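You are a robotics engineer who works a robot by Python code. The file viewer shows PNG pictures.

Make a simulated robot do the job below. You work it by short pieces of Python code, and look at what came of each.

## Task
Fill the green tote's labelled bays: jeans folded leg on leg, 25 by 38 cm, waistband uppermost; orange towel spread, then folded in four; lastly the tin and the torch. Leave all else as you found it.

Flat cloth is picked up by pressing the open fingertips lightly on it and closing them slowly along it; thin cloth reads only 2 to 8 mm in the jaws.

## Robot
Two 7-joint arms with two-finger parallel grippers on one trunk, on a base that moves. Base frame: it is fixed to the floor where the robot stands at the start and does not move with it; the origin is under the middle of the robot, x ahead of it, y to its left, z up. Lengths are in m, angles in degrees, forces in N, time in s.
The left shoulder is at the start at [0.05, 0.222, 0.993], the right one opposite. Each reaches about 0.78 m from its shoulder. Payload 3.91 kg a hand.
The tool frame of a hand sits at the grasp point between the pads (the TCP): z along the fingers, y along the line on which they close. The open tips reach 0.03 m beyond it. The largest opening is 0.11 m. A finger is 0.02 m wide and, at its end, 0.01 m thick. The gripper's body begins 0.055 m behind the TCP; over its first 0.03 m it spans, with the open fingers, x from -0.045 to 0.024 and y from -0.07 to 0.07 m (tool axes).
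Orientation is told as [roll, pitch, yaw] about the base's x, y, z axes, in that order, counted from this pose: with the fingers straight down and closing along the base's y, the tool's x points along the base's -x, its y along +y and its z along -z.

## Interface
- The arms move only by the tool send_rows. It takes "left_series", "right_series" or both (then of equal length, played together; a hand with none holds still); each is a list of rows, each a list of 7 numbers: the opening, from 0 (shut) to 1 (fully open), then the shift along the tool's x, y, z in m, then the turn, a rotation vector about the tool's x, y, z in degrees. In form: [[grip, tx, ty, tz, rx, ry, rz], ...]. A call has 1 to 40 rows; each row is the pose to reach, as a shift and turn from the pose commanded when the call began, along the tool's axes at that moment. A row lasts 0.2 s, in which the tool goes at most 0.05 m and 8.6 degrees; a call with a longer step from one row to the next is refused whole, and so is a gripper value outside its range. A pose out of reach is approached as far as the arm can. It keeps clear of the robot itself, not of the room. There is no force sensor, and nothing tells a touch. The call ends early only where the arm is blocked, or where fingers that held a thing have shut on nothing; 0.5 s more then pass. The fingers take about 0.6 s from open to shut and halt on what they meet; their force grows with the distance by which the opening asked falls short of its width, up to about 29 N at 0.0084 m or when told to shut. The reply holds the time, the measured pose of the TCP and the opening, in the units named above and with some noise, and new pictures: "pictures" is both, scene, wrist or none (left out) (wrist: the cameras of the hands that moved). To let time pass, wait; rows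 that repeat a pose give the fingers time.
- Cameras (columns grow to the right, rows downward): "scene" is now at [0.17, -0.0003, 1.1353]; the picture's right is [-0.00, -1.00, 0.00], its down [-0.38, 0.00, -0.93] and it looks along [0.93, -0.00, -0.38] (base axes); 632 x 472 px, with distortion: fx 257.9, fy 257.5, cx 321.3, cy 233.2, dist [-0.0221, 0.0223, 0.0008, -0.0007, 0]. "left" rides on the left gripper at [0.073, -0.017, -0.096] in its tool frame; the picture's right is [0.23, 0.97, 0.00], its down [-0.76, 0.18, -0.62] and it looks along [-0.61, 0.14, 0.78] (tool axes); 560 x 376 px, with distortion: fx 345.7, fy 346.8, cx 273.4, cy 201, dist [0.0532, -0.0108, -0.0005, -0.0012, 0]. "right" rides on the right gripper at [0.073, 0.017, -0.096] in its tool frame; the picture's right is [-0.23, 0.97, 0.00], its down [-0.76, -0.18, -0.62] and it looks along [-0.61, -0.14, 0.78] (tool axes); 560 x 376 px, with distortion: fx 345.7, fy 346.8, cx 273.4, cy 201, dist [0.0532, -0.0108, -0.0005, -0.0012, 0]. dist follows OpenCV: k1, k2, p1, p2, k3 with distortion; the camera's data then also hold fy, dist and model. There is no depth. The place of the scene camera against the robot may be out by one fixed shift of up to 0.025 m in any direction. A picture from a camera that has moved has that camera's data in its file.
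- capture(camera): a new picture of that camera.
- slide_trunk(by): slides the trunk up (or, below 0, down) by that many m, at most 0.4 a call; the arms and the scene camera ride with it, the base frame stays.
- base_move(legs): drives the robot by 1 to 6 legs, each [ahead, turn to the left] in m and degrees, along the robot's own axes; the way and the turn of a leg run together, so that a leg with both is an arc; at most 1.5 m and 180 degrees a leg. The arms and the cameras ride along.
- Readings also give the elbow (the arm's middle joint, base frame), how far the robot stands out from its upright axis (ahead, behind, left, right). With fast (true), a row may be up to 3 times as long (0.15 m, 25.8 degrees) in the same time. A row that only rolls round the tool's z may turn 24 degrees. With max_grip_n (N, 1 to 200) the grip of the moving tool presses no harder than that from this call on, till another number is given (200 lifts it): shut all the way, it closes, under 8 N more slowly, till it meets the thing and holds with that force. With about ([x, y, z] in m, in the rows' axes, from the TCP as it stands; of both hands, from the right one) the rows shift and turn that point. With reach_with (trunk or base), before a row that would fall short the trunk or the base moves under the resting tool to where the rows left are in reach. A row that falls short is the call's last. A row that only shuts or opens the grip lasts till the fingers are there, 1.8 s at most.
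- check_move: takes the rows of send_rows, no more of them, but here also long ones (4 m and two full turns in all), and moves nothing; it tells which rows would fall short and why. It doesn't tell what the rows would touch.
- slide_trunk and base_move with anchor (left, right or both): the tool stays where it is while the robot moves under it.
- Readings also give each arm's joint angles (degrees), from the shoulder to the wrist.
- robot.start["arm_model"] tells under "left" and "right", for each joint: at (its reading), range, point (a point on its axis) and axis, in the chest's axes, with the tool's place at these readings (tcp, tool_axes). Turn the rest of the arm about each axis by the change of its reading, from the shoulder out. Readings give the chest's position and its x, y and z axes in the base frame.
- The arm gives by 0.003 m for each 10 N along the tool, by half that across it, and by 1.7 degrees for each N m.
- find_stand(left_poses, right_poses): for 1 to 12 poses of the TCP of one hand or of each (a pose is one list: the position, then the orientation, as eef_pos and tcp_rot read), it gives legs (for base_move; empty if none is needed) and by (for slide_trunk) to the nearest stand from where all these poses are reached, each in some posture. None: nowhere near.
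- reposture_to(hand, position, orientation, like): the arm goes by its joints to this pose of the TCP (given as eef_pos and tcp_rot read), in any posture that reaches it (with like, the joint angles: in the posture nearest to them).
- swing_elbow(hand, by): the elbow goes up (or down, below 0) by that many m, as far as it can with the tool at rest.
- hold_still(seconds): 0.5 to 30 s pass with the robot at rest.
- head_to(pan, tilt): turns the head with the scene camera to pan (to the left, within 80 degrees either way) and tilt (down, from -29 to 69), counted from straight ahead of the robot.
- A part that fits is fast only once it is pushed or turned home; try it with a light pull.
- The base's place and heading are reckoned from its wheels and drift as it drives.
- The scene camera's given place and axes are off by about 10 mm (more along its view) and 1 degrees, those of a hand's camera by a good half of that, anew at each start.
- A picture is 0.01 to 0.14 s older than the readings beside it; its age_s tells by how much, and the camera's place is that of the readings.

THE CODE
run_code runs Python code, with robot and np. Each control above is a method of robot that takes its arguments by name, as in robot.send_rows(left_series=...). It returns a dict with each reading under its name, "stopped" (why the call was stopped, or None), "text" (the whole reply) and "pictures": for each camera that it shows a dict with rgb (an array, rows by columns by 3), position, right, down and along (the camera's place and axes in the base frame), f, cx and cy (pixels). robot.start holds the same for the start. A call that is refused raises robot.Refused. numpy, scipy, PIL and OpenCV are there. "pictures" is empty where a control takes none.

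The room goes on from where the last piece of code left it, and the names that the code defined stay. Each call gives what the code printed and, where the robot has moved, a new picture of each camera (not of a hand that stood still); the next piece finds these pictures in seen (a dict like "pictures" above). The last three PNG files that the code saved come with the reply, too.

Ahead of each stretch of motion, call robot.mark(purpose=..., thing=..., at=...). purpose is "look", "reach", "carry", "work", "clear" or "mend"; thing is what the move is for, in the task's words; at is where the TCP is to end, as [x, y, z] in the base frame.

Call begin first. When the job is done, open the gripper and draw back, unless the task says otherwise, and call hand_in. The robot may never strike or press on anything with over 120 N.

Request:
begin()

```text
The code runs in /workdir/runs/start0.
t: 0.0
left_eef_pos: [0.4282, 0.3717, 1.0373]
left_tcp_rot: [0.0, 0.0, 0.0]
left_gripper_width: 0.1101
left_joint angles: [-24.5, 132.2, 35.2, 81.6, 127.1, -98.0, 16.1]
left_elbow: [0.151, 0.435, 1.175]
right_eef_pos: [0.4011, -0.044, 0.9613]
right_tcp_rot: [-0.2, 0.0, 0.0]
right_gripper_width: 0.1101
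right_joint angles: [115.5, 21.7, -91.5, 95.1, -65.7, 95.9, -105.7]
right_elbow: [0.306, -0.313, 1.115]
trunk travel left (down, up): [-0.235, 0.248]
robot x, y, heading: [-0.0016, 0.0012, -0.1]
stands out: [0.47, 0.29, 0.51, 0.37]
chest position: [0.0, -0.0, 0.9926]
chest axes: [[1.0, 0.0, 0.0], [0.0, 1.0, 0.0], [0.0, 0.0, 1.0]]
head pan, tilt: [-0.1, 22.1]
at 0 s; pictures: scene, right, left
```

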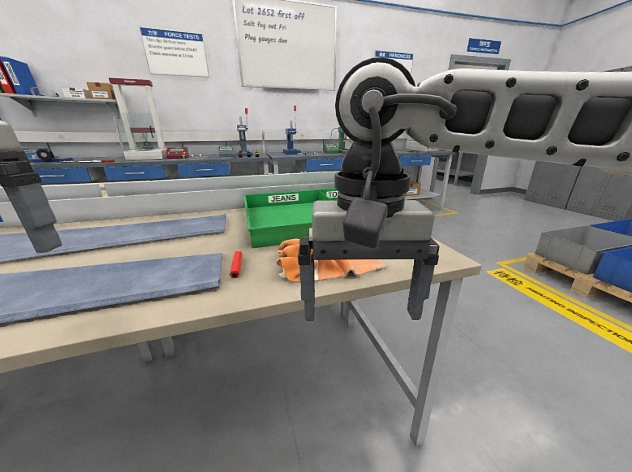

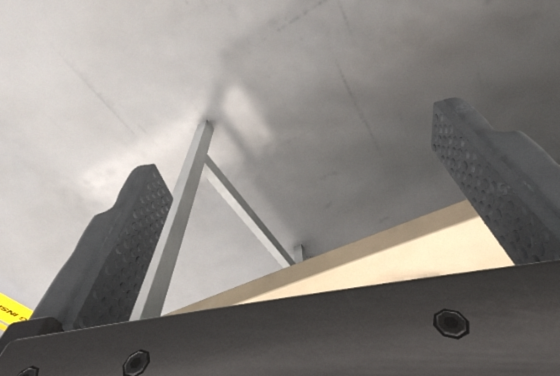

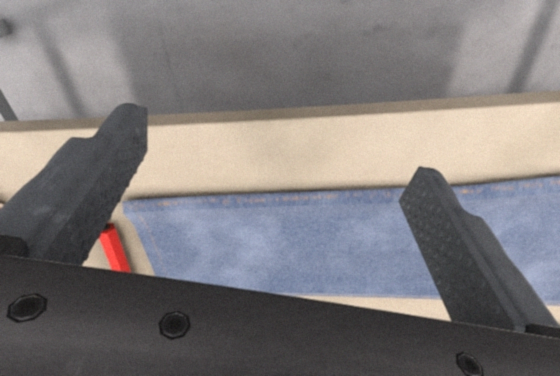

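```python
import pprint
for k,v in robot.start.items():
    if k=='pictures':
        for c,p in v.items():
            print(c,{kk:(vv if kk!='rgb' else vv.shape) for kk,vv in p.items()})
    else:
        print(k); pprint.pprint(v, width=200)
print([m for m in dir(robot) if not m.startswith('_')])
import os; print(os.listdir('.'))
```

```text
stopped
None
text
('t: 0.0\n'
 'left_eef_pos: [0.4282, 0.3717, 1.0373]\n'
 'left_tcp_rot: [0.0, 0.0, 0.0]\n'
 'left_gripper_width: 0.1101\n'
 'left_joint angles: [-24.5, 132.2, 35.2, 81.6, 127.1, -98.0, 16.1]\n'
 'left_elbow: [0.151, 0.435, 1.175]\n'
 'right_eef_pos: [0.4011, -0.044, 0.9613]\n'
 'right_tcp_rot: [-0.2, 0.0, 0.0]\n'
 'right_gripper_width: 0.1101\n'
 'right_joint angles: [115.5, 21.7, -91.5, 95.1, -65.7, 95.9, -105.7]\n'
 'right_elbow: [0.306, -0.313, 1.115]\n'
 'trunk travel left (down, up): [-0.235, 0.248]\n'
 'robot x, y, heading: [-0.0016, 0.0012, -0.1]\n'
 'stands out: [0.47, 0.29, 0.51, 0.37]\n'
 'chest position: [0.0, -0.0, 0.9926]\n'
 'chest axes: [[1.0, 0.0, 0.0], [0.0, 1.0, 0.0], [0.0, 0.0, 1.0]]\n'
 'head pan, tilt: [-0.1, 22.1]')
t
0.0
left_eef_pos
[0.4282, 0.3717, 1.0373]
left_tcp_rot
[0.0, 0.0, 0.0]
left_gripper_width
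0.1101
left_joint angles
[-24.5, 132.2, 35.2, 81.6, 127.1, -98.0, 16.1]
left_elbow
[0.151, 0.435, 1.175]
right_eef_pos
[0.4011, -0.044, 0.9613]
right_tcp_rot
[-0.2, 0.0, 0.0]
right_gripper_width
0.1101
right_joint angles
[115.5, 21.7, -91.5, 95.1, -65.7, 95.9, -105.7]
right_elbow
[0.306, -0.313, 1.115]
trunk travel left (down, up)
[-0.235, 0.248]
robot x, y, heading
[-0.0016, 0.0012, -0.1]
stands out
[0.47, 0.29, 0.51, 0.37]
chest position
[0.0, -0.0, 0.9926]
chest axes
[[1.0, 0.0, 0.0], [0.0, 1.0, 0.0], [0.0, 0.0, 1.0]]
head pan, tilt
[-0.1, 22.1]
scene {'position': array([ 1.7000e-01, -3.0000e-04,  1.1353e+00]), 'right': array([-0.0025, -1.    ,  0.    ]), 'down': array([-3.759e-01,  9.000e-04, -9.267e-01]), 'along': array([ 0.9267, -0.0023, -0.3759]), 'f': 257.9, 'cx': 321.3, 'cy': 233.2, 'fy': 257.5, 'dist': array([-0.0221,  0.0223,  0.0008, -0.0007,  0.    ]), 'model': 'radial', 'age_s': 0.033, 'rgb': (472, 632, 3)}
right {'position': array([ 0.3287, -0.027 ,  1.0566]), 'right': array([ 0.2272,  0.9738, -0.0032]), 'down': array([ 0.7596, -0.1752,  0.6263]), 'along': array([ 0.6094, -0.1447, -0.7795]), 'f': 345.7, 'cx': 273.4, 'cy': 201.0, 'fy': 346.8, 'dist': array([ 0.0532, -0.0108, -0.0005, -0.0012,  0.    ]), 'model': 'radial', 'age_s': 0.049, 'rgb': (376, 560, 3)}
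left {'position': array([0.3552, 0.3552, 1.1329]), 'right': array([-2.273e-01,  9.738e-01, -9.000e-04]), 'down': array([0.7599, 0.178 , 0.6252]), 'along': array([ 0.609 ,  0.1414, -0.7805]), 'f': 345.7, 'cx': 273.4, 'cy': 201.0, 'fy': 346.8, 'dist': array([ 0.0532, -0.0108, -0.0005, -0.0012,  0.    ]), 'model': 'radial', 'age_s': 0.043, 'rgb': (376, 560, 3)}
arm_model
{'left': {'at': [-24.53, 132.17, 35.23, 81.58, 127.11, -97.99, 16.1],
          'axis': [[0.0, -1.0, 0.0], [0.9098, 0.0, -0.4151], [-0.2787, -0.7411, -0.6108], [0.2735, 0.5484, -0.7902], [-0.9515, 0.2745, -0.1388], [-0.2773, -0.9608, 0.0008], [0.0004, 0.0007, 1.0]],
          'point': [[0.05, 0.1578, 0.0], [0.05, 0.2222, 0.0], [0.0749, 0.2884, 0.0545], [0.1514, 0.4351, 0.1828], [0.2419, 0.4256, 0.2075], [0.4282, 0.3718, 0.2347], [0.4282, 0.3717, 0.1797]],
          'range': [[-66.0, 170.0], [-23.0, 147.0], [-147.0, 147.0], [2.0, 144.0], [-164.0, 164.0], [-115.0, 115.0], [-172.0, 172.0]],
          'slides': [False, False, False, False, False, False, False],
          'tcp': [0.4281, 0.3717, 0.0447],
          'tool_axes': [[-1.0, 0.0, 0.0004], [0.0, 1.0, -0.0007], [-0.0004, -0.0007, -1.0]]},
 'right': {'at': [115.54, 21.65, -91.52, 95.1, -65.67, 95.91, -105.65],
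           'axis': [[0.0, -1.0, 0.0], [0.4312, 0.0, -0.9023], [0.8386, -0.3689, 0.4008], [-0.4222, 0.0247, 0.9062], [0.2684, 0.9582, 0.099], [-0.9629, 0.2698, -0.0013], [0.0002, -0.0043, -1.0]],
           'point': [[0.05, -0.1578, 0.0], [0.05, -0.2222, 0.0], [0.1249, -0.2552, 0.0358], [0.3065, -0.3135, 0.122], [0.3485, -0.2308, 0.1393], [0.4011, -0.0432, 0.1587], [0.4011, -0.0434, 0.1037]],
           'range': [[-66.0, 170.0], [-23.0, 147.0], [-147.0, 147.0], [2.0, 144.0], [-164.0, 164.0], [-115.0, 115.0], [-172.0, 172.0]],
           'slides': [False, False, False, False, False, False, False],
           'tcp': [0.4011, -0.044, -0.0313],
           'tool_axes': [[-1.0, 0.0, -0.0002], [0.0, 1.0, -0.0043], [0.0002, -0.0043, -1.0]]}}
['Refused', 'start']
['now.json', '.link', '.new', '.mark', '.shown', 'printed.txt', 'pics']
at 0 s; pictures: none, as the robot has not moved
```

```python
import cv2, json
from PIL import Image, ImageDraw
from scipy.spatial.transform import Rotation as Rot
np.set_printoptions(precision=4, suppress=True, linewidth=200)
def Kof(p): return np.array([[p['f'],0,p['cx']],[0,p.get('fy',p['f']),p['cy']],[0,0,1.]])
def Rof(p):
    M=np.stack([p['right'],p['down'],p['along']],1).astype(float)
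    u,s,vt=np.linalg.svd(M); return u@vt
def ray(p,uv):
    uv=np.array(uv,float).reshape(-1,1,2)
    n=cv2.undistortPoints(uv,Kof(p),np.array(p['dist'],float)).reshape(-1,2)
    d=np.c_[n,np.ones(len(n))]@Rof(p).T
    return d/np.linalg.norm(d,axis=1,keepdims=True)
def onz(p,uv,z):
    d=ray(p,uv); o=np.array(p['position'],float)
    t=(z-o[2])/d[:,2]
    return o+d*t[:,None]
def proj(p,X):
    X=np.array(X,float).reshape(-1,3)
    c=(X-np.array(p['position']))@Rof(p)
    uv,_=cv2.projectPoints(c,np.zeros(3),np.zeros(3),Kof(p),np.array(p['dist'],float))
    return uv.reshape(-1,2)
def tri(obs):
    A=np.zeros((3,3));b=np.zeros(3)
    for p,uv in obs:
        d=ray(p,uv)[0];M=np.eye(3)-np.outer(d,d);A+=M;b+=M@np.array(p['position'])
    X=np.linalg.solve(A,b)
    return X,[np.round(proj(p,X)[0]-uv,1) for p,uv in obs]
def show(p,name,box=None,s=2,grid=True):
    im=p['rgb'] if isinstance(p,dict) else p
    H,W=im.shape[:2]
    if box is None: box=(0,0,W,H)
    x0,y0,x1,y1=box
    c=cv2.resize(np.ascontiguousarray(im[y0:y1,x0:x1]),None,fx=s,fy=s,interpolation=cv2.INTER_CUBIC)
    I=Image.fromarray(c);d=ImageDraw.Draw(I)
    if grid:
        st=50 if s<3 else (20 if s<6 else 10)
        for x in range((x0//st+1)*st,x1,st):
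            X=(x-x0+.5)*s;d.line([(X,0),(X,8)],fill=(255,255,0));d.text((X+2,8),str(x),fill=(255,255,0))
        for y in range((y0//st+1)*st,y1,st):
            Y=(y-y0+.5)*s;d.line([(0,Y),(8,Y)],fill=(255,255,0));d.text((10,Y-5),str(y),fill=(255,255,0))
    I.save(name)
P={}
P['s0']=robot.start['pictures']['scene'];P['l0']=robot.start['pictures']['left'];P['r0']=robot.start['pictures']['right']
robot.mark(purpose='look',thing='table with jeans, towel and tote',at=[0.4282,0.3717,1.0373])
r=robot.head_to(pan=40,tilt=25)
print(r['text'])
P['s1']=r['pictures']['scene']
show(P['s1'],'a.png');show(P['s0'],'b.png',box=(150,150,500,350),s=4)
```

```text
t: 1.5
left_eef_pos: [0.4282, 0.3716, 1.0373]
left_tcp_rot: [0.0, 0.0, 0.0]
left_gripper_width: 0.1101
left_joint angles: [-24.5, 132.2, 35.2, 81.6, 127.1, -98.0, 16.1]
left_elbow: [0.151, 0.435, 1.175]
right_eef_pos: [0.4011, -0.044, 0.9613]
right_tcp_rot: [-0.2, 0.0, 0.0]
right_gripper_width: 0.1101
right_joint angles: [115.5, 21.7, -91.5, 95.1, -65.7, 95.9, -105.7]
right_elbow: [0.306, -0.313, 1.115]
trunk travel left (down, up): [-0.235, 0.248]
robot x, y, heading: [-0.0016, 0.0012, -0.1]
stands out: [0.47, 0.29, 0.51, 0.37]
chest position: [0.0, -0.0, 0.9926]
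chest axes: [[1.0, 0.0, 0.0], [0.0, 1.0, 0.0], [0.0, 0.0, 1.0]]
head pan, tilt: [40.1, 25.1]
at 1 s; pictures: scene, a.png, b.png
```

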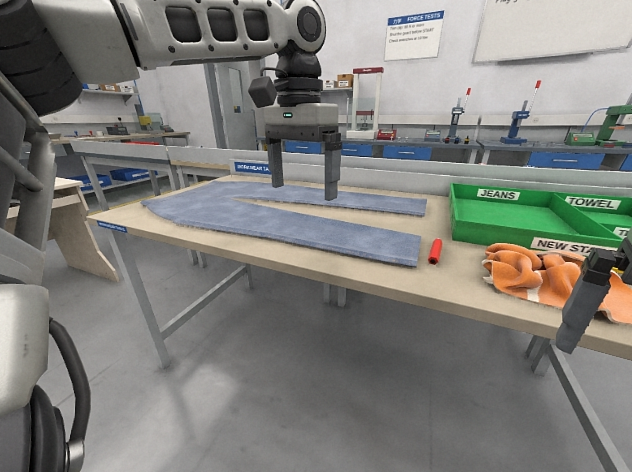

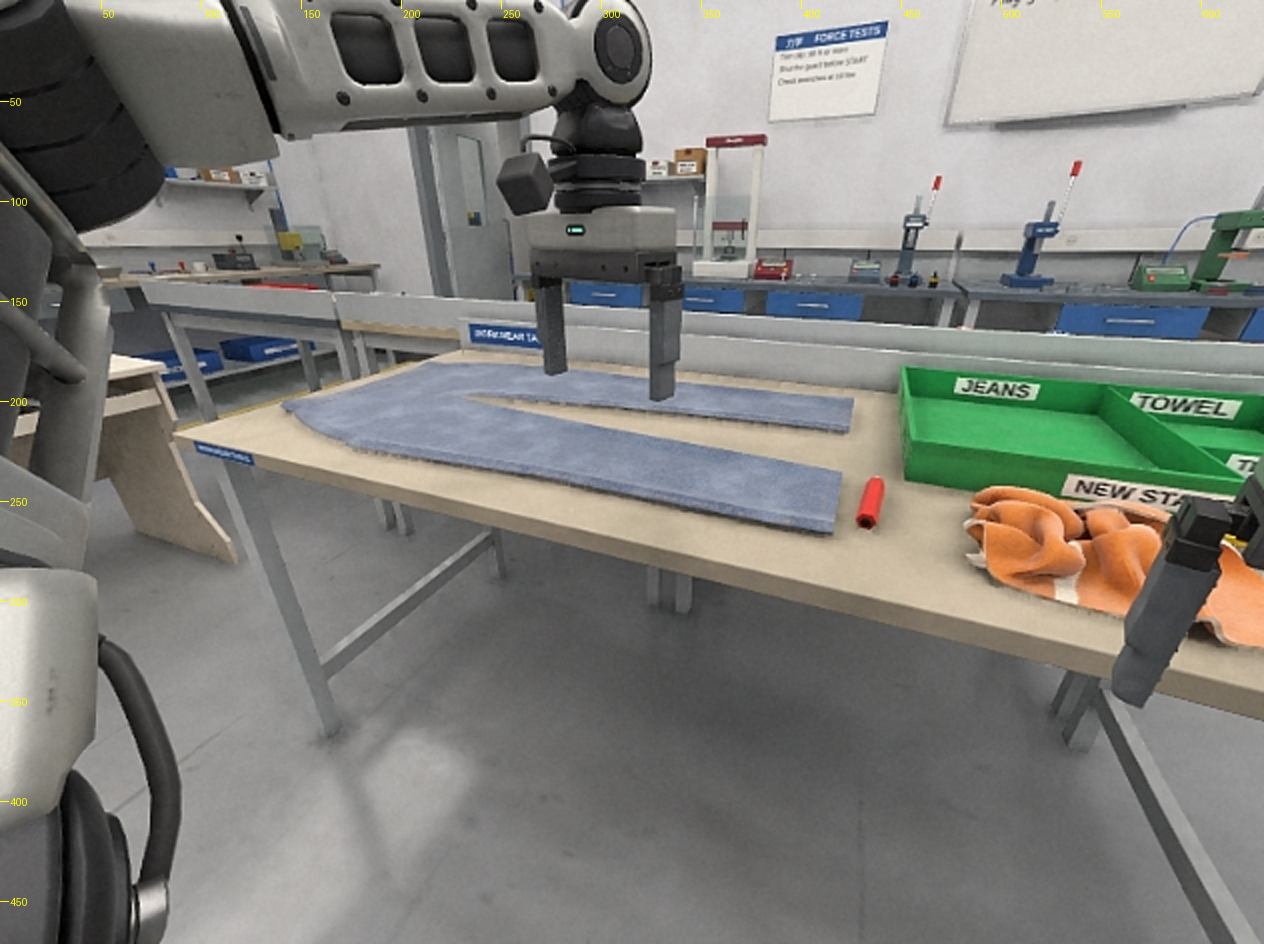

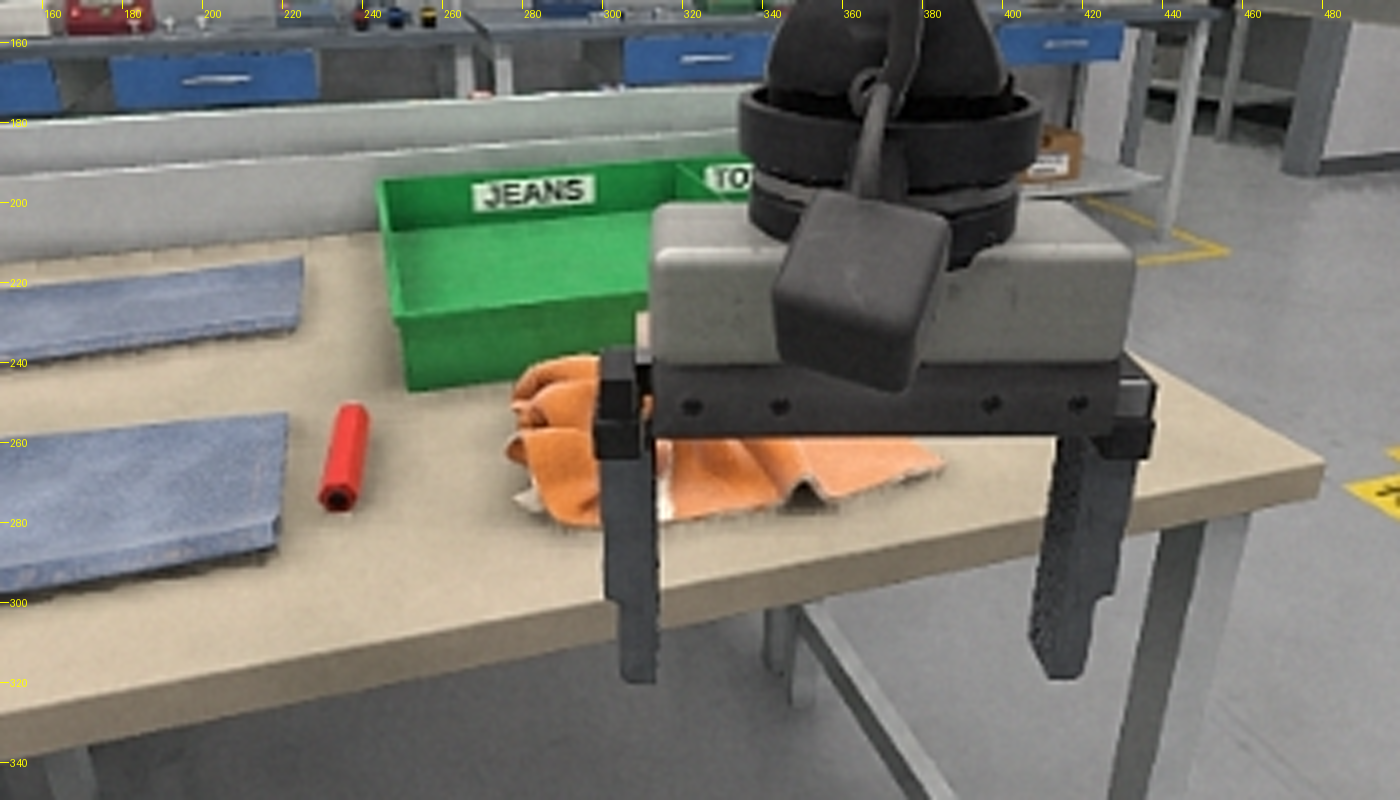

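```python
show(P['l0'],'a.png',s=2)
show(P['s1'],'b.png',box=(70,150,330,290),s=5)
show(P['s1'],'c.png',box=(380,160,632,330),s=5)
print(tri([(P['l0'],(124,203)),(P['s0'],(218.5,284)),(P['s1'],(416,265))]))
print(tri([(P['l0'],(107,227)),(P['s0'],(234,274)),(P['s1'],(433,261))]))
print(onz(P['s0'],[(418,445)],0), onz(P['s1'],[(166,367)],0))
for z in (0.72,0.75,0.78,0.8):
    print(z,onz(P['s0'],[(480,265),(0,357),(150,327)],z),onz(P['s1'],[(87,217),(550,327)],z))
```

```text
(array([0.6619, 0.2366, 0.8088]), [array([-3.4,  5.7]), array([-3.2,  1.6]), array([1.1, 2.2])])
(array([0.708 , 0.2144, 0.8075]), [array([-3. ,  4.9]), array([-2.2,  1.3]), array([0.7, 1.8])])
[[ 0.7839 -0.3769  0.    ]] [[0.3088 1.2206 0.    ]]
0.72 [[ 0.9135 -0.5263  0.72  ]
 [ 0.5578  0.6209  0.72  ]
 [ 0.6299  0.386   0.72  ]] [[ 0.2811  1.5294  0.72  ]
 [ 0.7603 -0.0239  0.72  ]]
0.75 [[ 0.8598 -0.4883  0.75  ]
 [ 0.5298  0.576   0.75  ]
 [ 0.5967  0.3581  0.75  ]] [[ 0.2706  1.4231  0.75  ]
 [ 0.7146 -0.016   0.75  ]]
0.78 [[ 0.8061 -0.4503  0.78  ]
 [ 0.5018  0.5311  0.78  ]
 [ 0.5635  0.3302  0.78  ]] [[ 0.2601  1.3169  0.78  ]
 [ 0.6689 -0.0082  0.78  ]]
0.8 [[ 0.7703 -0.425   0.8   ]
 [ 0.4831  0.5012  0.8   ]
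 [ 0.5413  0.3116  0.8   ]] [[ 0.2532  1.2461  0.8   ]
 [ 0.6385 -0.003   0.8   ]]
at 1 s; pictures: a.png, b.png, c.png
```

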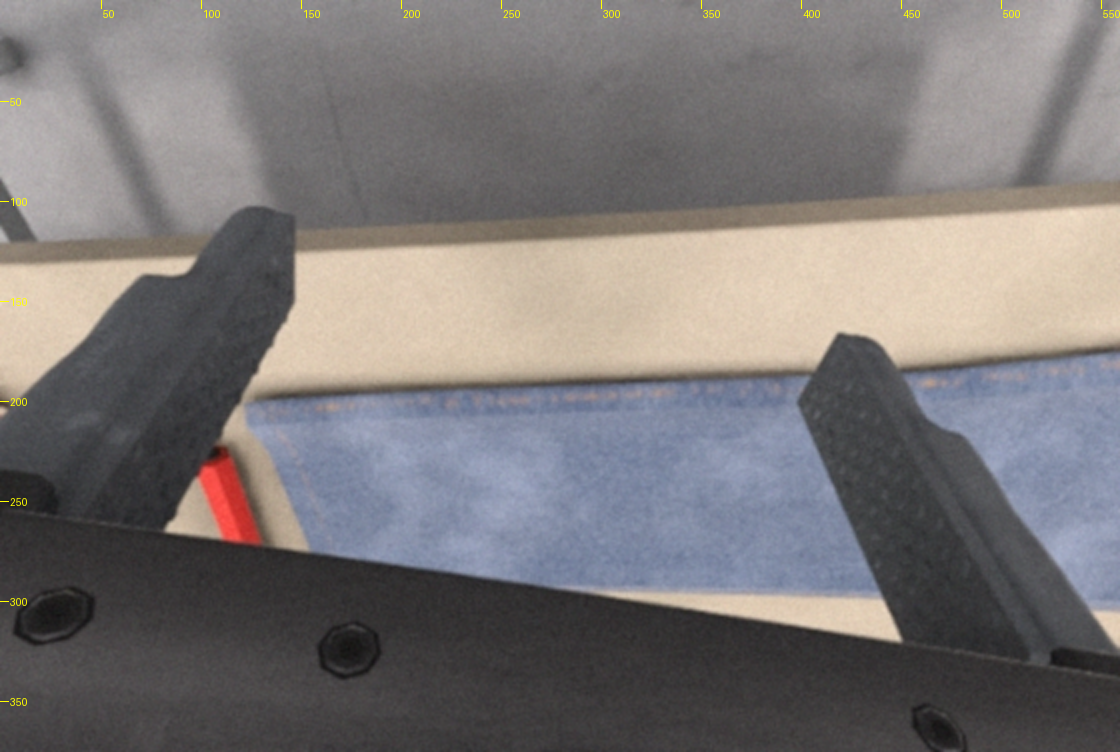

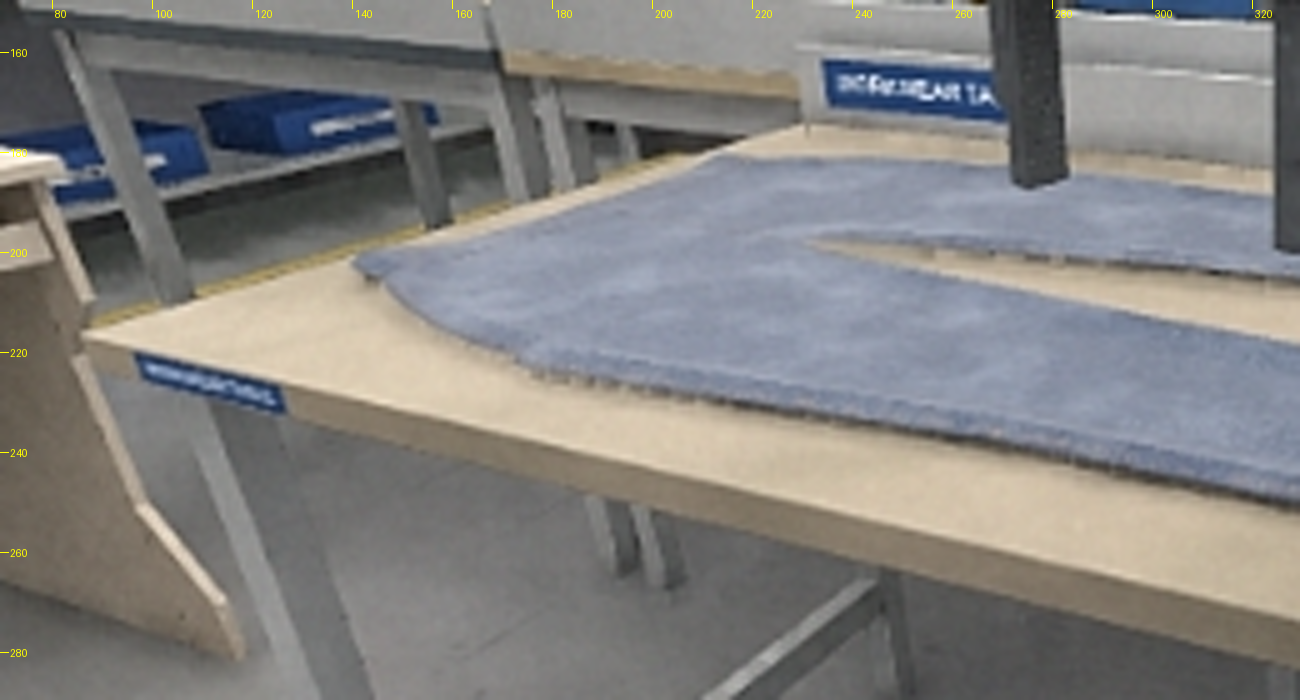

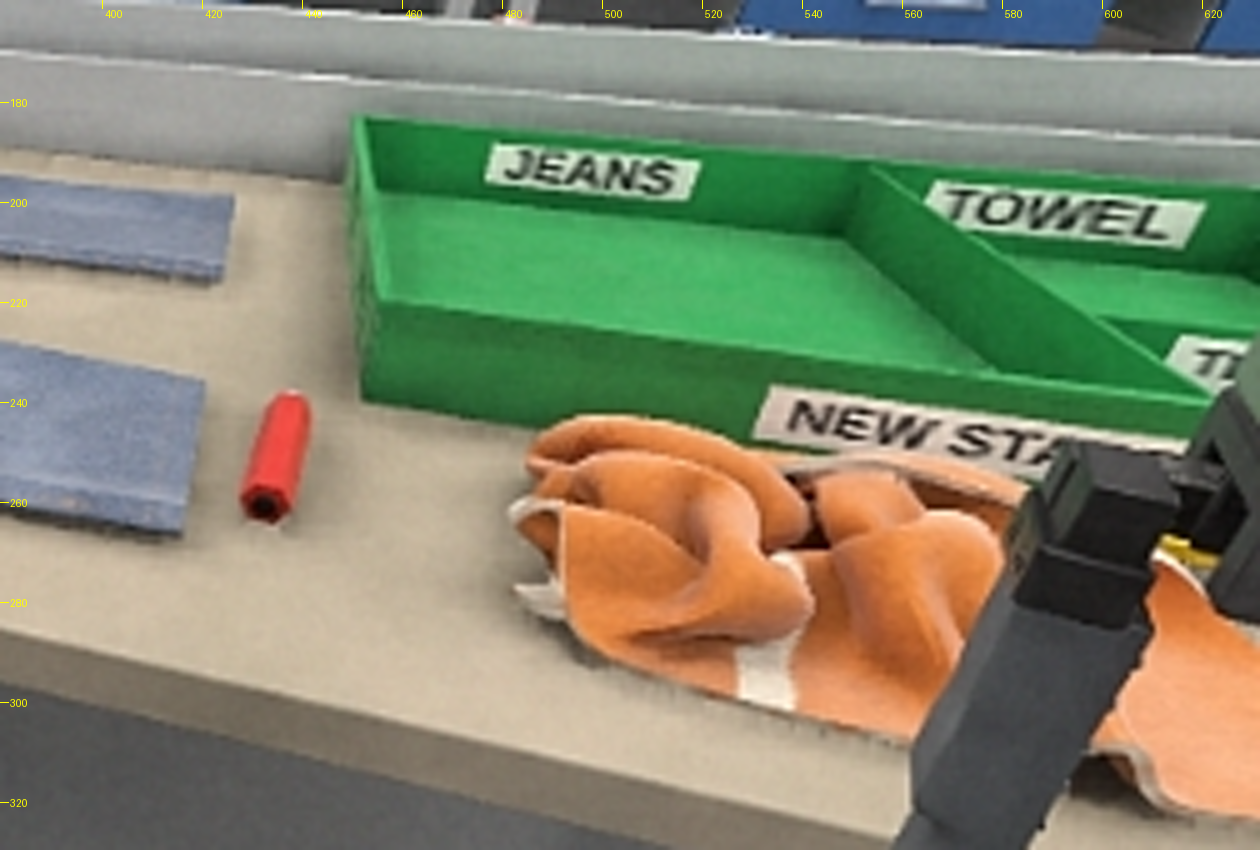

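```python
TH=np.radians(17.2); T0=np.array([0.6385,-0.003])   # table frame: X into table, Y to the left
def RT(): return np.array([[np.cos(TH),-np.sin(TH)],[np.sin(TH),np.cos(TH)]])
def t2b(X):
    X=np.array(X,float); Y=X.copy(); Y[...,:2]=X[...,:2]@RT().T+T0; return Y
def b2t(X):
    X=np.array(X,float); Y=X.copy(); Y[...,:2]=(X[...,:2]-T0)@RT(); return Y
def ortho(p,z,xr=(-0.1,0.9),yr=(-0.5,1.4),res=0.0015,name=None,step=0.1,marks=None):
    xs=np.arange(xr[1],xr[0],-res); ys=np.arange(yr[1],yr[0],-res)
    Yg,Xg=np.meshgrid(ys,xs)
    W=t2b(np.stack([Xg,Yg,np.full_like(Xg,z)],-1)).reshape(-1,3)
    c=(W-np.array(p['position']))@Rof(p)
    zz=np.maximum(c[:,2],1e-3); a=c[:,0]/zz;b=c[:,1]/zz; r2=a*a+b*b
    k1,k2,p1,p2,k3=p['dist']; f=1+k1*r2+k2*r2*r2+k3*r2**3
    u=(a*f+2*p1*a*b+p2*(r2+2*a*a))*p['f']+p['cx']; v=(b*f+p1*(r2+2*b*b)+2*p2*a*b)*p.get('fy',p['f'])+p['cy']
    bad=(c[:,2]<0.02)|(r2>3.0); u[bad]=-10; v[bad]=-10
    im=cv2.remap(np.ascontiguousarray(p['rgb']),u.reshape(Xg.shape).astype(np.float32),v.reshape(Xg.shape).astype(np.float32),cv2.INTER_CUBIC)
    if name:
        I=Image.fromarray(im).convert('RGBA'); O=Image.new('RGBA',I.size,(0,0,0,0)); d=ImageDraw.Draw(O)
        for x in np.arange(np.ceil(xr[0]/step-1e-6)*step,xr[1],step):
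            Y=(xr[1]-x)/res; d.line([(0,Y),(I.size[0],Y)],fill=(255,255,0,70)); d.text((2,Y-11),'%.2f'%x,fill=(255,0,255,255))
        for y in np.arange(np.ceil(yr[0]/step-1e-6)*step,yr[1],step):
            X=(yr[1]-y)/res; d.line([(X,0),(X,I.size[1])],fill=(255,255,0,70)); d.text((X+2,2),'%.2f'%y,fill=(255,0,255,255))
        for m in (marks or []):
            X=(yr[1]-m[1])/res;Y=(xr[1]-m[0])/res; d.ellipse([X-3,Y-3,X+3,Y+3],outline=(255,0,0,255))
        Image.alpha_composite(I,O).convert('RGB').save(name)
    return im
ortho(P['s1'],0.80,name='a.png');ortho(P['s0'],0.80,name='b.png')
print(b2t([0,0,0]))
```

```text
[-0.6091  0.1917  0.    ]
at 1 s; pictures: a.png, b.png
```

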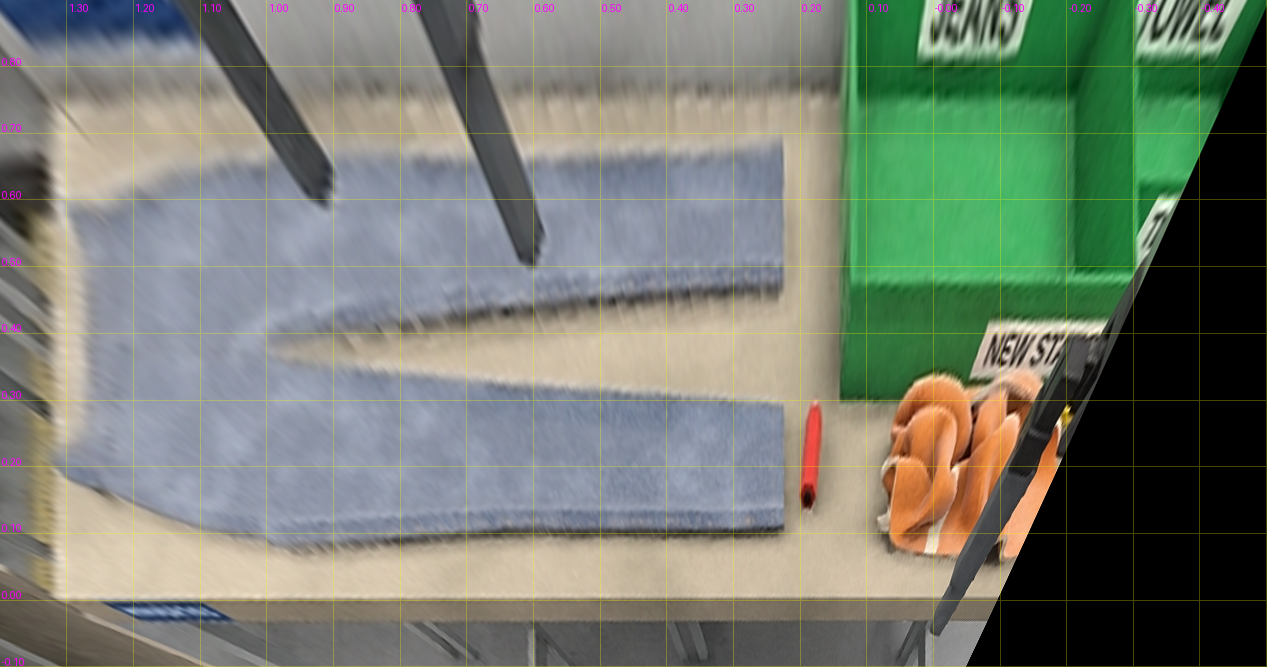

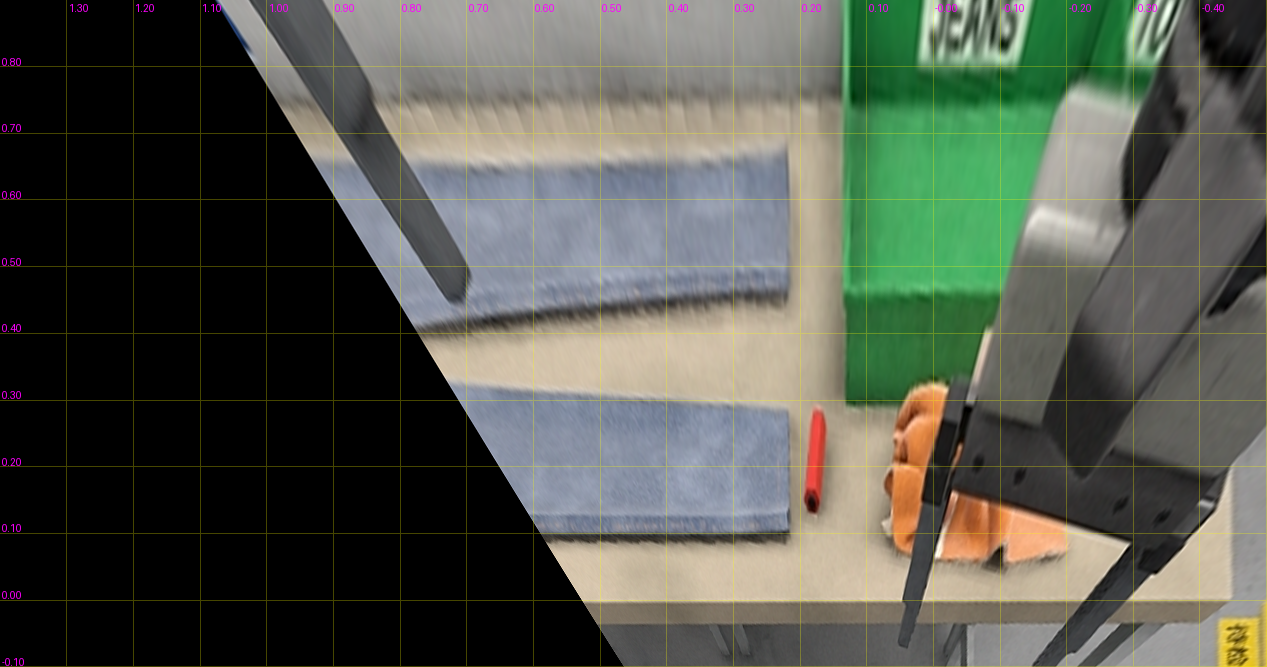

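```python
robot.mark(purpose='look',thing='own base and the room under the table',at=[0.4282,0.3717,1.0373])
r=robot.head_to(pan=20,tilt=69)
P['s2']=r['pictures']['scene']
print({k:v for k,v in P['s2'].items() if k!='rgb'})
show(P['s2'],'a.png')
```

```text
{'position': array([0.1063, 0.0242, 1.049 ]), 'right': array([ 0.3437, -0.9391,  0.    ]), 'down': array([-0.8748, -0.3202, -0.3636]), 'along': array([ 0.3415,  0.125 , -0.9316]), 'f': 257.9, 'cx': 321.3, 'cy': 233.2, 'fy': 257.5, 'dist': array([-0.0221,  0.0223,  0.0008, -0.0007,  0.    ]), 'model': 'radial', 'age_s': 0.043}
at 3 s; pictures: scene, a.png
```

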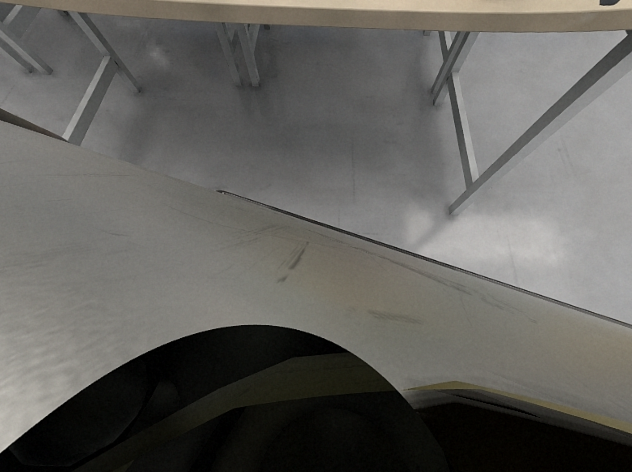

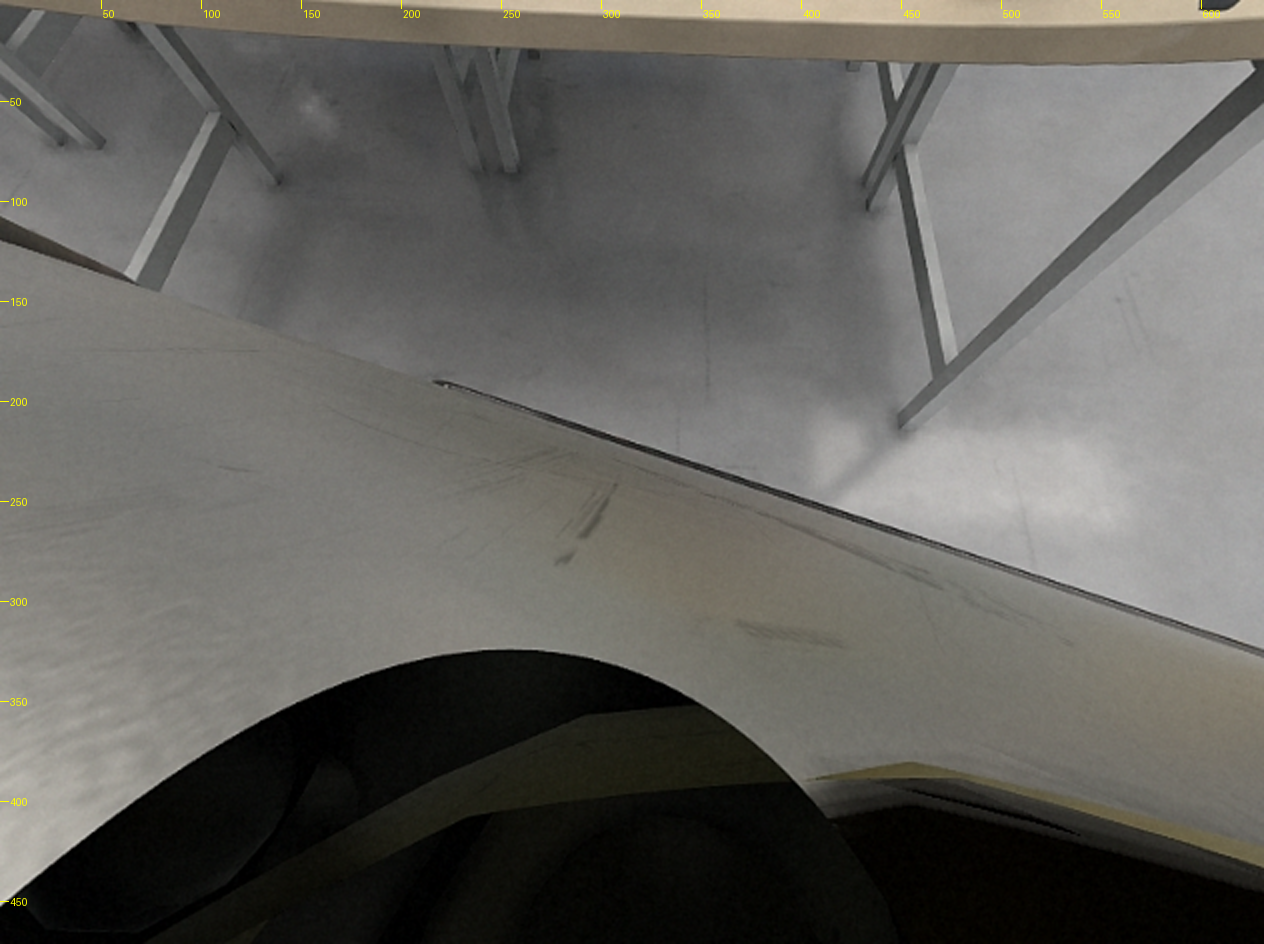

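```python
THd=17.2
def after(legs,x=0,y=0,h=0):
    h=np.radians(h)
    for a,t in legs:
        t=np.radians(t)
        if abs(t)<1e-6: x+=a*np.cos(h);y+=a*np.sin(h)
        else:
            R_=a/t; x+=R_*(np.sin(h+t)-np.sin(h)); y-=R_*(np.cos(h+t)-np.cos(h))
        h+=t
    return x,y,np.degrees(h)
for X in (0.2,0.3,0.35,0.4,0.45,0.5,0.55):
    pl=list(t2b([X,0.95,0.83]))+[0,0,THd]; pr=list(t2b([X,0.5,0.83]))+[0,0,THd]
    try:
        r=robot.find_stand(left_poses=[pl],right_poses=[pr])
        print(X,r['text'])
        if r.get('legs') is not None:
            x,y,h=after(r['legs']); print('   ->',b2t([x,y,0]),h-THd)
    except robot.Refused as e: print(X,e)
```

```text
0.2 legs: [[0.0, 56.3], [0.5408, 0.0], [0.0, -56.3]]
by: 0.0
   -> [-0.1894  0.5327  0.    ] -17.2
0.3 legs: [[0.0, 54.5], [0.6452, 0.0], [0.0, -54.5]]
by: -0.1
   -> [-0.0958  0.5827  0.    ] -17.2
0.35 legs: [[0.0, 63.4], [0.6708, 0.0], [0.0, -48.4]]
by: 0.0
   -> [-0.1448  0.6758  0.    ] -2.1999999999999975
0.4 legs: [[0.0, 54.5], [0.6452, 0.0], [0.0, -39.5]]
by: -0.1
   -> [-0.0958  0.5827  0.    ] -2.1999999999999975
0.45 legs: [[0.0, 54.5], [0.6452, 0.0], [0.0, -39.5]]
by: -0.1
   -> [-0.0958  0.5827  0.    ] -2.1999999999999975
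0.5 legs: None
by: None
0.55 legs: None
by: None
at 3 s; pictures: scene
```

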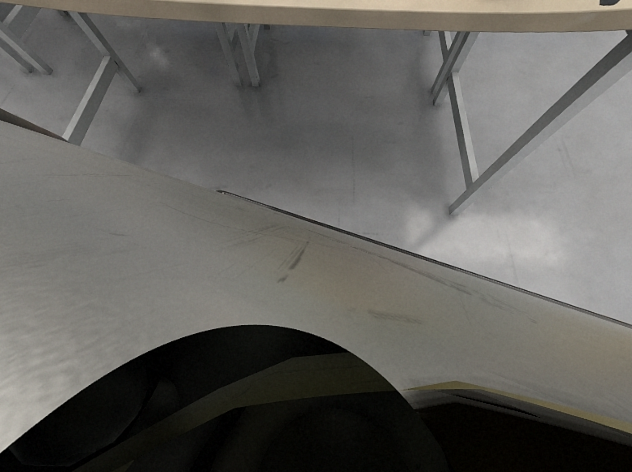

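```python
res=[]
for Y0 in (0.0,0.35,0.75):
  for X in (0.42,0.45,0.47,0.49,0.51):
    pl=list(t2b([X,Y0+0.22,0.83]))+[0,0,THd]; pr=list(t2b([X,Y0-0.22,0.83]))+[0,0,THd]
    r=robot.find_stand(left_poses=[pl],right_poses=[pr])
    if r.get('legs') is not None:
        x,y,h=after(r['legs']); print(Y0,X,'->',b2t([x,y,0]),round(h-THd,1),r['by'])
    else: print(Y0,X,None)
print(r['t'] if 't' in r else r.keys())
```

```text
0.0 0.42 -> [-0.1075  0.0364  0.    ] -2.2 -0.1
0.0 0.45 -> [-0.1075  0.0364  0.    ] -2.2 -0.1
0.0 0.47 -> [-0.1075  0.0364  0.    ] -2.2 -0.1
0.0 0.49 None
0.0 0.51 None
0.35 0.42 -> [-0.1127  0.2738  0.    ] -2.2 -0.1
0.35 0.45 -> [-0.1127  0.2738  0.    ] -2.2 -0.1
0.35 0.47 None
0.35 0.49 None
0.35 0.51 None
0.75 0.42 -> [-0.1007  0.8195  0.    ] -2.2 -0.1
0.75 0.45 -> [-0.1007  0.8195  0.    ] -2.2 -0.1
0.75 0.47 -> [-0.1007  0.8195  0.    ] -2.2 -0.1
0.75 0.49 None
0.75 0.51 None
dict_keys(['stopped', 'text', 'legs', 'by', 'pictures'])
at 3 s; pictures: scene
```

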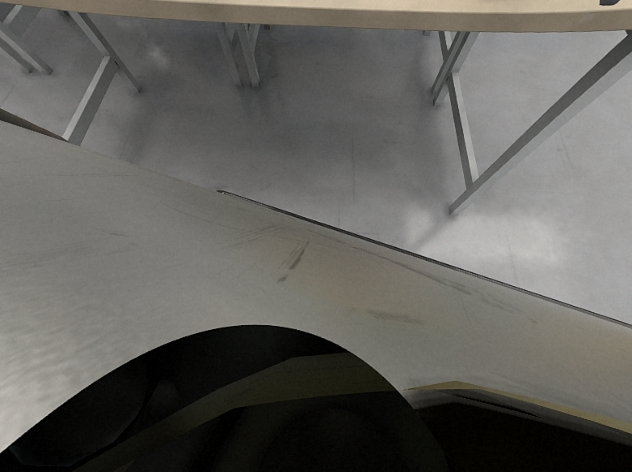

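```python
from scipy.optimize import least_squares
AM=robot.start['arm_model']
R0=np.diag([-1.,1,-1])
def rpy2R(rpy): return Rot.from_euler('xyz',rpy,degrees=True).as_matrix()@R0
def R2rpy(R): return Rot.from_matrix(R@R0).as_euler('xyz',degrees=True)
def _rod(a,t):
    K=np.array([[0,-a[2],a[1]],[a[2],0,-a[0]],[-a[1],a[0],0]]); return np.eye(3)+np.sin(t)*K+(1-np.cos(t))*K@K
_A={h:(np.array(AM[h]['axis'])/np.linalg.norm(AM[h]['axis'],axis=1,keepdims=True),np.array(AM[h]['point']),np.array(AM[h]['at']),np.array(AM[h]['tcp']),np.array(AM[h]['tool_axes']).T,np.array(AM[h]['range'])) for h in AM}
def fk(h,q,pts=False):
    ax,pt,at,tcp,Rt,_=_A[h]; R=np.eye(3);t=np.zeros(3);J=[];Ax=[]
    for i in range(7):
        J.append(R@pt[i]+t);Ax.append(R@ax[i])
        Ri=_rod(ax[i],np.radians(q[i]-at[i])); t=t+R@(pt[i]-Ri@pt[i]); R=R@Ri
    if pts: return R@tcp+t,R@Rt,np.array(J),np.array(Ax)
    return R@tcp+t,R@Rt
def ik(h,p,R,q0,iters=80,marg=3):
    rg=_A[h][5]; q=np.array(q0,float)
    for it in range(iters):
        pp,RR,J,Ax=fk(h,q,True)
        e=np.r_[p-pp,0.2*Rot.from_matrix(R@RR.T).as_rotvec()]
        if np.linalg.norm(e)<3e-4: break
        Jm=np.r_[np.cross(Ax,pp-J).T,0.2*Ax.T]
        for _ in range(2):
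            dq=Jm.T@np.linalg.solve(Jm@Jm.T+2e-4*np.eye(6),e)
            lim=((q<=rg[:,0]+marg+1e-6)&(dq<0))|((q>=rg[:,1]-marg-1e-6)&(dq>0))
            if not lim.any(): break
            Jm[:,lim]=0
        dq=np.degrees(dq); m=np.abs(dq).max()
        if m>15: dq*=15/m
        q=np.clip(q+dq,rg[:,0]+marg,rg[:,1]-marg)
    return q,np.linalg.norm(e)
def ikall(h,p,R,n=20,seed=0):
    rg=_A[h][5]; rs=np.random.RandomState(seed); out=[]
    for i in range(n):
        q,e=ik(h,p,R,rs.uniform(rg[:,0],rg[:,1]))
        if e<1e-3: out.append(q)
    return out
for h in ('left','right'):
    p,R,J,Ax=fk(h,AM[h]['at'],True); print(h,p,np.linalg.norm(J[3]-J[1]),np.linalg.norm(J[5]-J[3]),np.linalg.norm(J[5]-p))
    print(fk(h,[0,0,0,2,0,0,0],True)[:3])
for rpy in ([0,0,0],[0,-35,0],[0,35,180]):
  for h,s in (('left',1),('right',-1)):
    for q in ikall(h,np.array([0.55,s*0.35,-0.22]),rpy2R(rpy),n=8): print(rpy,h,np.round(q),fk(h,q,True)[2][3])
```

```text
left [0.4281 0.3717 0.0447] 0.2983692510966906 0.28864985709333035 0.19000005263157166
(array([ 0.0668,  0.2222, -0.7761]), array([[-0.9994,  0.    ,  0.0349],
       [ 0.    ,  1.    ,  0.0001],
       [-0.0349,  0.0001, -0.9994]]), array([[ 0.05  ,  0.1578,  0.    ],
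       [ 0.05  ,  0.2222,  0.    ],
       [ 0.05  ,  0.2222, -0.0893],
       [ 0.0701,  0.2222, -0.2977],
       [ 0.0533,  0.2222, -0.3905],
       [ 0.0602,  0.2221, -0.5862],
       [ 0.0621,  0.2221, -0.6411]]))
right [ 0.4011 -0.044  -0.0313] 0.29834868861786534 0.2887180978047618 0.19000168420306174
(array([ 0.0667, -0.2222, -0.7761]), array([[-0.9994, -0.0001,  0.0349],
       [-0.0001,  1.    ,  0.    ],
       [-0.0349,  0.    , -0.9994]]), array([[ 0.05  , -0.1578,  0.    ],
       [ 0.05  , -0.2222,  0.    ],
       [ 0.05  , -0.2222, -0.0893],
       [ 0.07  , -0.2222, -0.2977],
       [ 0.0533, -0.2222, -0.3905],
       [ 0.0601, -0.2222, -0.5862],
       [ 0.062 , -0.2222, -0.6412]]))
[0, 0, 0] left [  75.   44.  -69.   64. -104.   95. -163.] [ 0.27    0.4175 -0.05  ]
[0, 0, 0] left [ 64.  -8.  45.  64. 134. 110. 143.] [ 0.3229  0.1948 -0.1175]
[0, 0, 0] left [113.  -4. 144.  64.  41.  60. 145.] [0.3313 0.2128 0.0991]
[0, 0, 0] left [ 100.   44. -116.   64.  -75.   77. -163.] [0.2757 0.4146 0.0321]
[0, 0, 0] left [  99.   44. -113.   64.  -77.   78. -163.] [0.275  0.4162 0.0274]
[0, 0, 0] left [  73.  -14.   65.   64.  -66. -101.  -44.] [ 0.3327  0.1655 -0.0767]
[0, 0, 0] right [  75.   44.  -69.   64. -104.   95. -163.] [ 0.2699 -0.4176 -0.0501]
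[0, 0, 0] right [ 64.  -8.  45.  64. 134. 110. 143.] [ 0.3228 -0.1948 -0.1176]
[0, 0, 0] right [113.  -4. 144.  64.  41.  60. 145.] [ 0.3312 -0.2128  0.0992]
[0, 0, 0] right [ 100.   44. -116.   64.  -75.   77. -163.] [ 0.2756 -0.4148  0.032 ]
[0, 0, 0] right [  99.   44. -114.   64.  -76.   77. -163.] [ 0.2751 -0.4158  0.029 ]
[0, 0, 0] right [  73.  -14.   65.   64.  -66. -101.  -44.] [ 0.3327 -0.1655 -0.0766]
[0, -35, 0] left [  38.   52.  -30.   98. -132.   75. -155.] [ 0.1813  0.4517 -0.1382]
[0, -35, 0] left [ 47. -16.  44.  97. 160.  94. 135.] [ 0.2709  0.1523 -0.188 ]
[0, -35, 0] left [ 109.   61. -127.   97. -111.   41. -131.] [0.2026 0.4756 0.0389]
[0, -35, 0] left [ 30.  18.   8.  97.  19. -95.  -5.] [ 0.2092  0.3179 -0.2335]
[0, -35, 0] left [ 49. -18.  48.  97. -23. -93. -48.] [ 0.2757  0.1424 -0.178 ]
[0, -35, 0] left [ -49.  144.    9.   97. -102.   13. -114.] [0.2455 0.3965 0.1428]
[0, -35, 0] right [  38.   52.  -30.   97. -132.   75. -155.] [ 0.1811 -0.4518 -0.1381]
[0, -35, 0] right [ 47. -16.  44.  97. 160.  94. 135.] [ 0.2708 -0.1522 -0.188 ]
[0, -35, 0] right [ 109.   61. -127.   97. -111.   41. -132.] [ 0.2024 -0.4758  0.0386]
[0, -35, 0] right [ 30.  18.   8.  97.  19. -95.  -5.] [ 0.2093 -0.3176 -0.2335]
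[0, -35, 0] right [ 49. -18.  48.  97. -23. -93. -48.] [ 0.2757 -0.1424 -0.178 ]
[0, -35, 0] right [ -49.  144.    9.   97. -102.   13. -114.] [ 0.2455 -0.3964  0.143 ]
[0, 35, 180] left [  30.   19.    8.   98. -161.   95.   -5.] [ 0.2088  0.3195 -0.2331]
[0, 35, 180] left [ 46. -16.  43.  97. 161.  95. -44.] [ 0.2695  0.1552 -0.1906]
[0, 35, 180] left [ 32.  10.  15.  97.  10. -97. 166.] [ 0.2216  0.278  -0.2376]
[0, 35, 180] left [  54.   62.  -55.   97.   56.  -64. -147.] [ 0.1822  0.477  -0.0813]
[0, 35, 180] left [  31.   40.  -12.   98.   38.  -84. -166.] [ 0.1868  0.4091 -0.1881]
[0, 35, 180] left [ 51. -20.  51.  97. -25. -92. 130.] [ 0.2796  0.1349 -0.1693]
[0, 35, 180] right [  30.   19.    8.   97. -161.   95.   -5.] [ 0.2087 -0.3194 -0.2332]
[0, 35, 180] right [ 46. -16.  43.  97. 161.  95. -44.] [ 0.2694 -0.1552 -0.1907]
[0, 35, 180] right [ 32.  10.  15.  97.  10. -97. 166.] [ 0.2216 -0.278  -0.2376]
[0, 35, 180] right [  54.   62.  -55.   97.   56.  -64. -147.] [ 0.1823 -0.477  -0.0814]
[0, 35, 180] right [  31.   40.  -12.   97.   38.  -84. -166.] [ 0.1868 -0.4091 -0.1881]
[0, 35, 180] right [ 51. -20.  51.  97. -25. -92. 130.] [ 0.2796 -0.1349 -0.1694]
at 3 s; pictures: none, as the robot has not moved
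```

```python
from scipy.spatial.transform import Slerp
from scipy.interpolate import PchipInterpolator
S={}; CMD={}; GRIP={'left':1.0,'right':1.0}
def upd(r,reset=()):
    for k,v in r.items():
        if k not in('pictures','text'): S[k]=v
    for h in reset: CMD[h]=(np.array(S[h+'_eef_pos'],float),rpy2R(S[h+'_tcp_rot']))
    return r
upd(robot.start,('left','right'))
def Rz(a): return Rot.from_euler('z',a,degrees=True).as_matrix()
def Ry(a): return Rot.from_euler('y',a,degrees=True).as_matrix()
def Rx(a): return Rot.from_euler('x',a,degrees=True).as_matrix()
def ori(az,tilt,spin=0,lean=0):
    "table axes: fingers tilt from straight down toward azimuth az; spin about the fingers; lean sideways. returns base-frame R"
    return Rz(np.degrees(TH)+az)@Ry(-tilt)@Rx(lean)@Rz(spin)@R0
def tip(X,R): return t2b(X)-0.03*R[:,2]     # TCP for a fingertip point given in the table frame
def brief(r=None):
    print('t',S['t'],'stopped',None if r is None else r.get('stopped'))
    for h in('left','right'):
        p=np.array(S[h+'_eef_pos']);R=rpy2R(S[h+'_tcp_rot'])
        print(h,'tcpT',b2t(p),'tipT',b2t(p+0.03*R[:,2]),'err',np.round((p-CMD[h][0])@Rz(np.degrees(TH))*1000,1),'w',S[h+'_gripper_width'],'q',S[h+'_joint angles'],'elb',b2t(S[h+'_elbow']))
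    x,y,hd=S['robot x, y, heading']; print('baseT',b2t([x,y,0])[:2],round(hd-np.degrees(TH),1),'chest z',S['chest position'][2],'head',S['head pan, tilt'])
def plan(L=None,R=None,v=0.04,w=8.0,nmin=None,smooth=True):
    "L,R: lists of (pos,Rmat,grip) in base frame, equal length. v,w: scalar or per segment. returns absolute pose lists"
    W={h:[(CMD[h][0],CMD[h][1],GRIP[h])]+list(x) for h,x in(('left',L),('right',R)) if x is not None}
    m=len(next(iter(W.values())))-1
    v=np.broadcast_to(v,(m,));w=np.broadcast_to(w,(m,)); nm=np.broadcast_to(1 if nmin is None else nmin,(m,)).astype(float)
    for x in W.values():
        for i in range(1,m+1):
            x[i]=tuple(x[i-1][j] if x[i][j] is None else x[i][j] for j in range(3))
    dur=np.array([max([nm[i]]+[max(np.linalg.norm(x[i+1][0]-x[i][0])/v[i],np.degrees(Rot.from_matrix(x[i][1].T@x[i+1][1]).magnitude())/w[i]) for x in W.values()]) for i in range(m)])
    dur=np.ceil(dur-1e-6)
    for attempt in range(30):
        T=np.r_[0,np.cumsum(dur)]; ts=np.arange(1,T[-1]+0.5); out={};bad=set()
        for h,x in W.items():
            Pp=np.array([a[0] for a in x])
            pp=PchipInterpolator(T,Pp)(ts) if smooth and m>1 else np.stack([np.interp(ts,T,Pp[:,j]) for j in range(3)],1)
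            rr=Slerp(T,Rot.from_matrix([a[1] for a in x]))(ts).as_matrix()
            gg=np.interp(ts,T,[a[2] for a in x])
            st=np.linalg.norm(np.diff(np.r_[Pp[:1],pp],axis=0),axis=1)
            for k in np.where(st>0.049)[0]: bad.add(int(np.searchsorted(T,ts[k])-1))
            out[h]=list(zip(pp,rr,gg))
        if not bad: break
        for i in bad: dur[i]+=1
    return out
def torows(h,ps):
    p0,R0_=CMD[h]
    return [[float(np.clip(g,0,1))]+[float(a) for a in R0_.T@(p-p0)]+[float(a) for a in np.degrees(Rot.from_matrix(R0_.T@R).as_rotvec())] for p,R,g in ps]
def check(pl):
    n=len(next(iter(pl.values()))); idx=np.unique(np.linspace(0,n-1,min(n,40)).round().astype(int))
    r=robot.check_move(**{h+'_series':torows(h,[ps[i] for i in idx]) for h,ps in pl.items()}); print(n,'rows:',r['text']); return r
def go(pl,pictures='none',**kw):
    n=len(next(iter(pl.values()))); k=int(np.ceil(n/40)); cuts=np.linspace(0,n,k+1).round().astype(int)
    for a,b in zip(cuts[:-1],cuts[1:]):
        args={h+'_series':torows(h,ps[a:b]) for h,ps in pl.items()}
        if pictures!='none' and b==n: args['pictures']=pictures
        r=upd(robot.send_rows(**args,**kw))
        for h,ps in pl.items():
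            CMD[h]=(np.array(ps[b-1][0]),np.array(ps[b-1][1])); GRIP[h]=float(ps[b-1][2])
        if r.get('stopped'):
            print('STOPPED',r['text']); upd(r,list(pl)); break
    return r
def chest():
    return np.array(S['chest position']),np.array(S['chest axes']).T
def ikb(h,p,R,q0=None,c=None):
    cp,cR=c or chest(); return ik(h,cR.T@(p-cp),cR.T@R,S[h+'_joint angles'] if q0 is None else q0)
Rr=Rz(-25)@Ry(15)@Rz(180)@R0
pl=plan(R=[(np.array([0.41,-0.2,0.97]),Rz(-100)@R0,1),(np.array([0.40,-0.36,0.98]),Rr,1)])
check(pl)
q=S['right_joint angles']
for p,R,g in pl['right'][::3]+pl['right'][-1:]:
    q,e=ikb('right',p,R,q); print(np.round(q),round(e,4))
```

```text
27 rows: right hand would fall short: row 24, 25, 26, 27 (row 24: joint 6, 7 at its end (1 is at the shoulder); short by 0.005 m and 145.0 degrees; another posture of the arm reaches the last pose; with reach_with the robot looks for a place from which the rows are in reach)
[116.  24. -92.  96. -65.  96. -99.] 0.0003
[119.  30. -96.  99. -64.  95. -80.] 0.0001
[122.  35. -99. 101. -63.  95. -62.] 0.0001
[ 124.   41. -103.  102.  -63.   95.  -44.] 0.0001
[ 127.   46. -106.  103.  -63.   96.  -26.] 0.0001
[ 130.   48. -110.  100.  -61.   99.   -9.] 0.0
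[ 132.   51. -114.   96.  -60.  102.    7.] 0.0
[ 134.   54. -118.   92.  -58.  105.   23.] 0.0
[ 136.   56. -122.   88.  -57.  108.   39.] 0.0
[ 137.   58. -125.   85.  -56.  109.   49.] 0.0
at 3 s; pictures: scene
```

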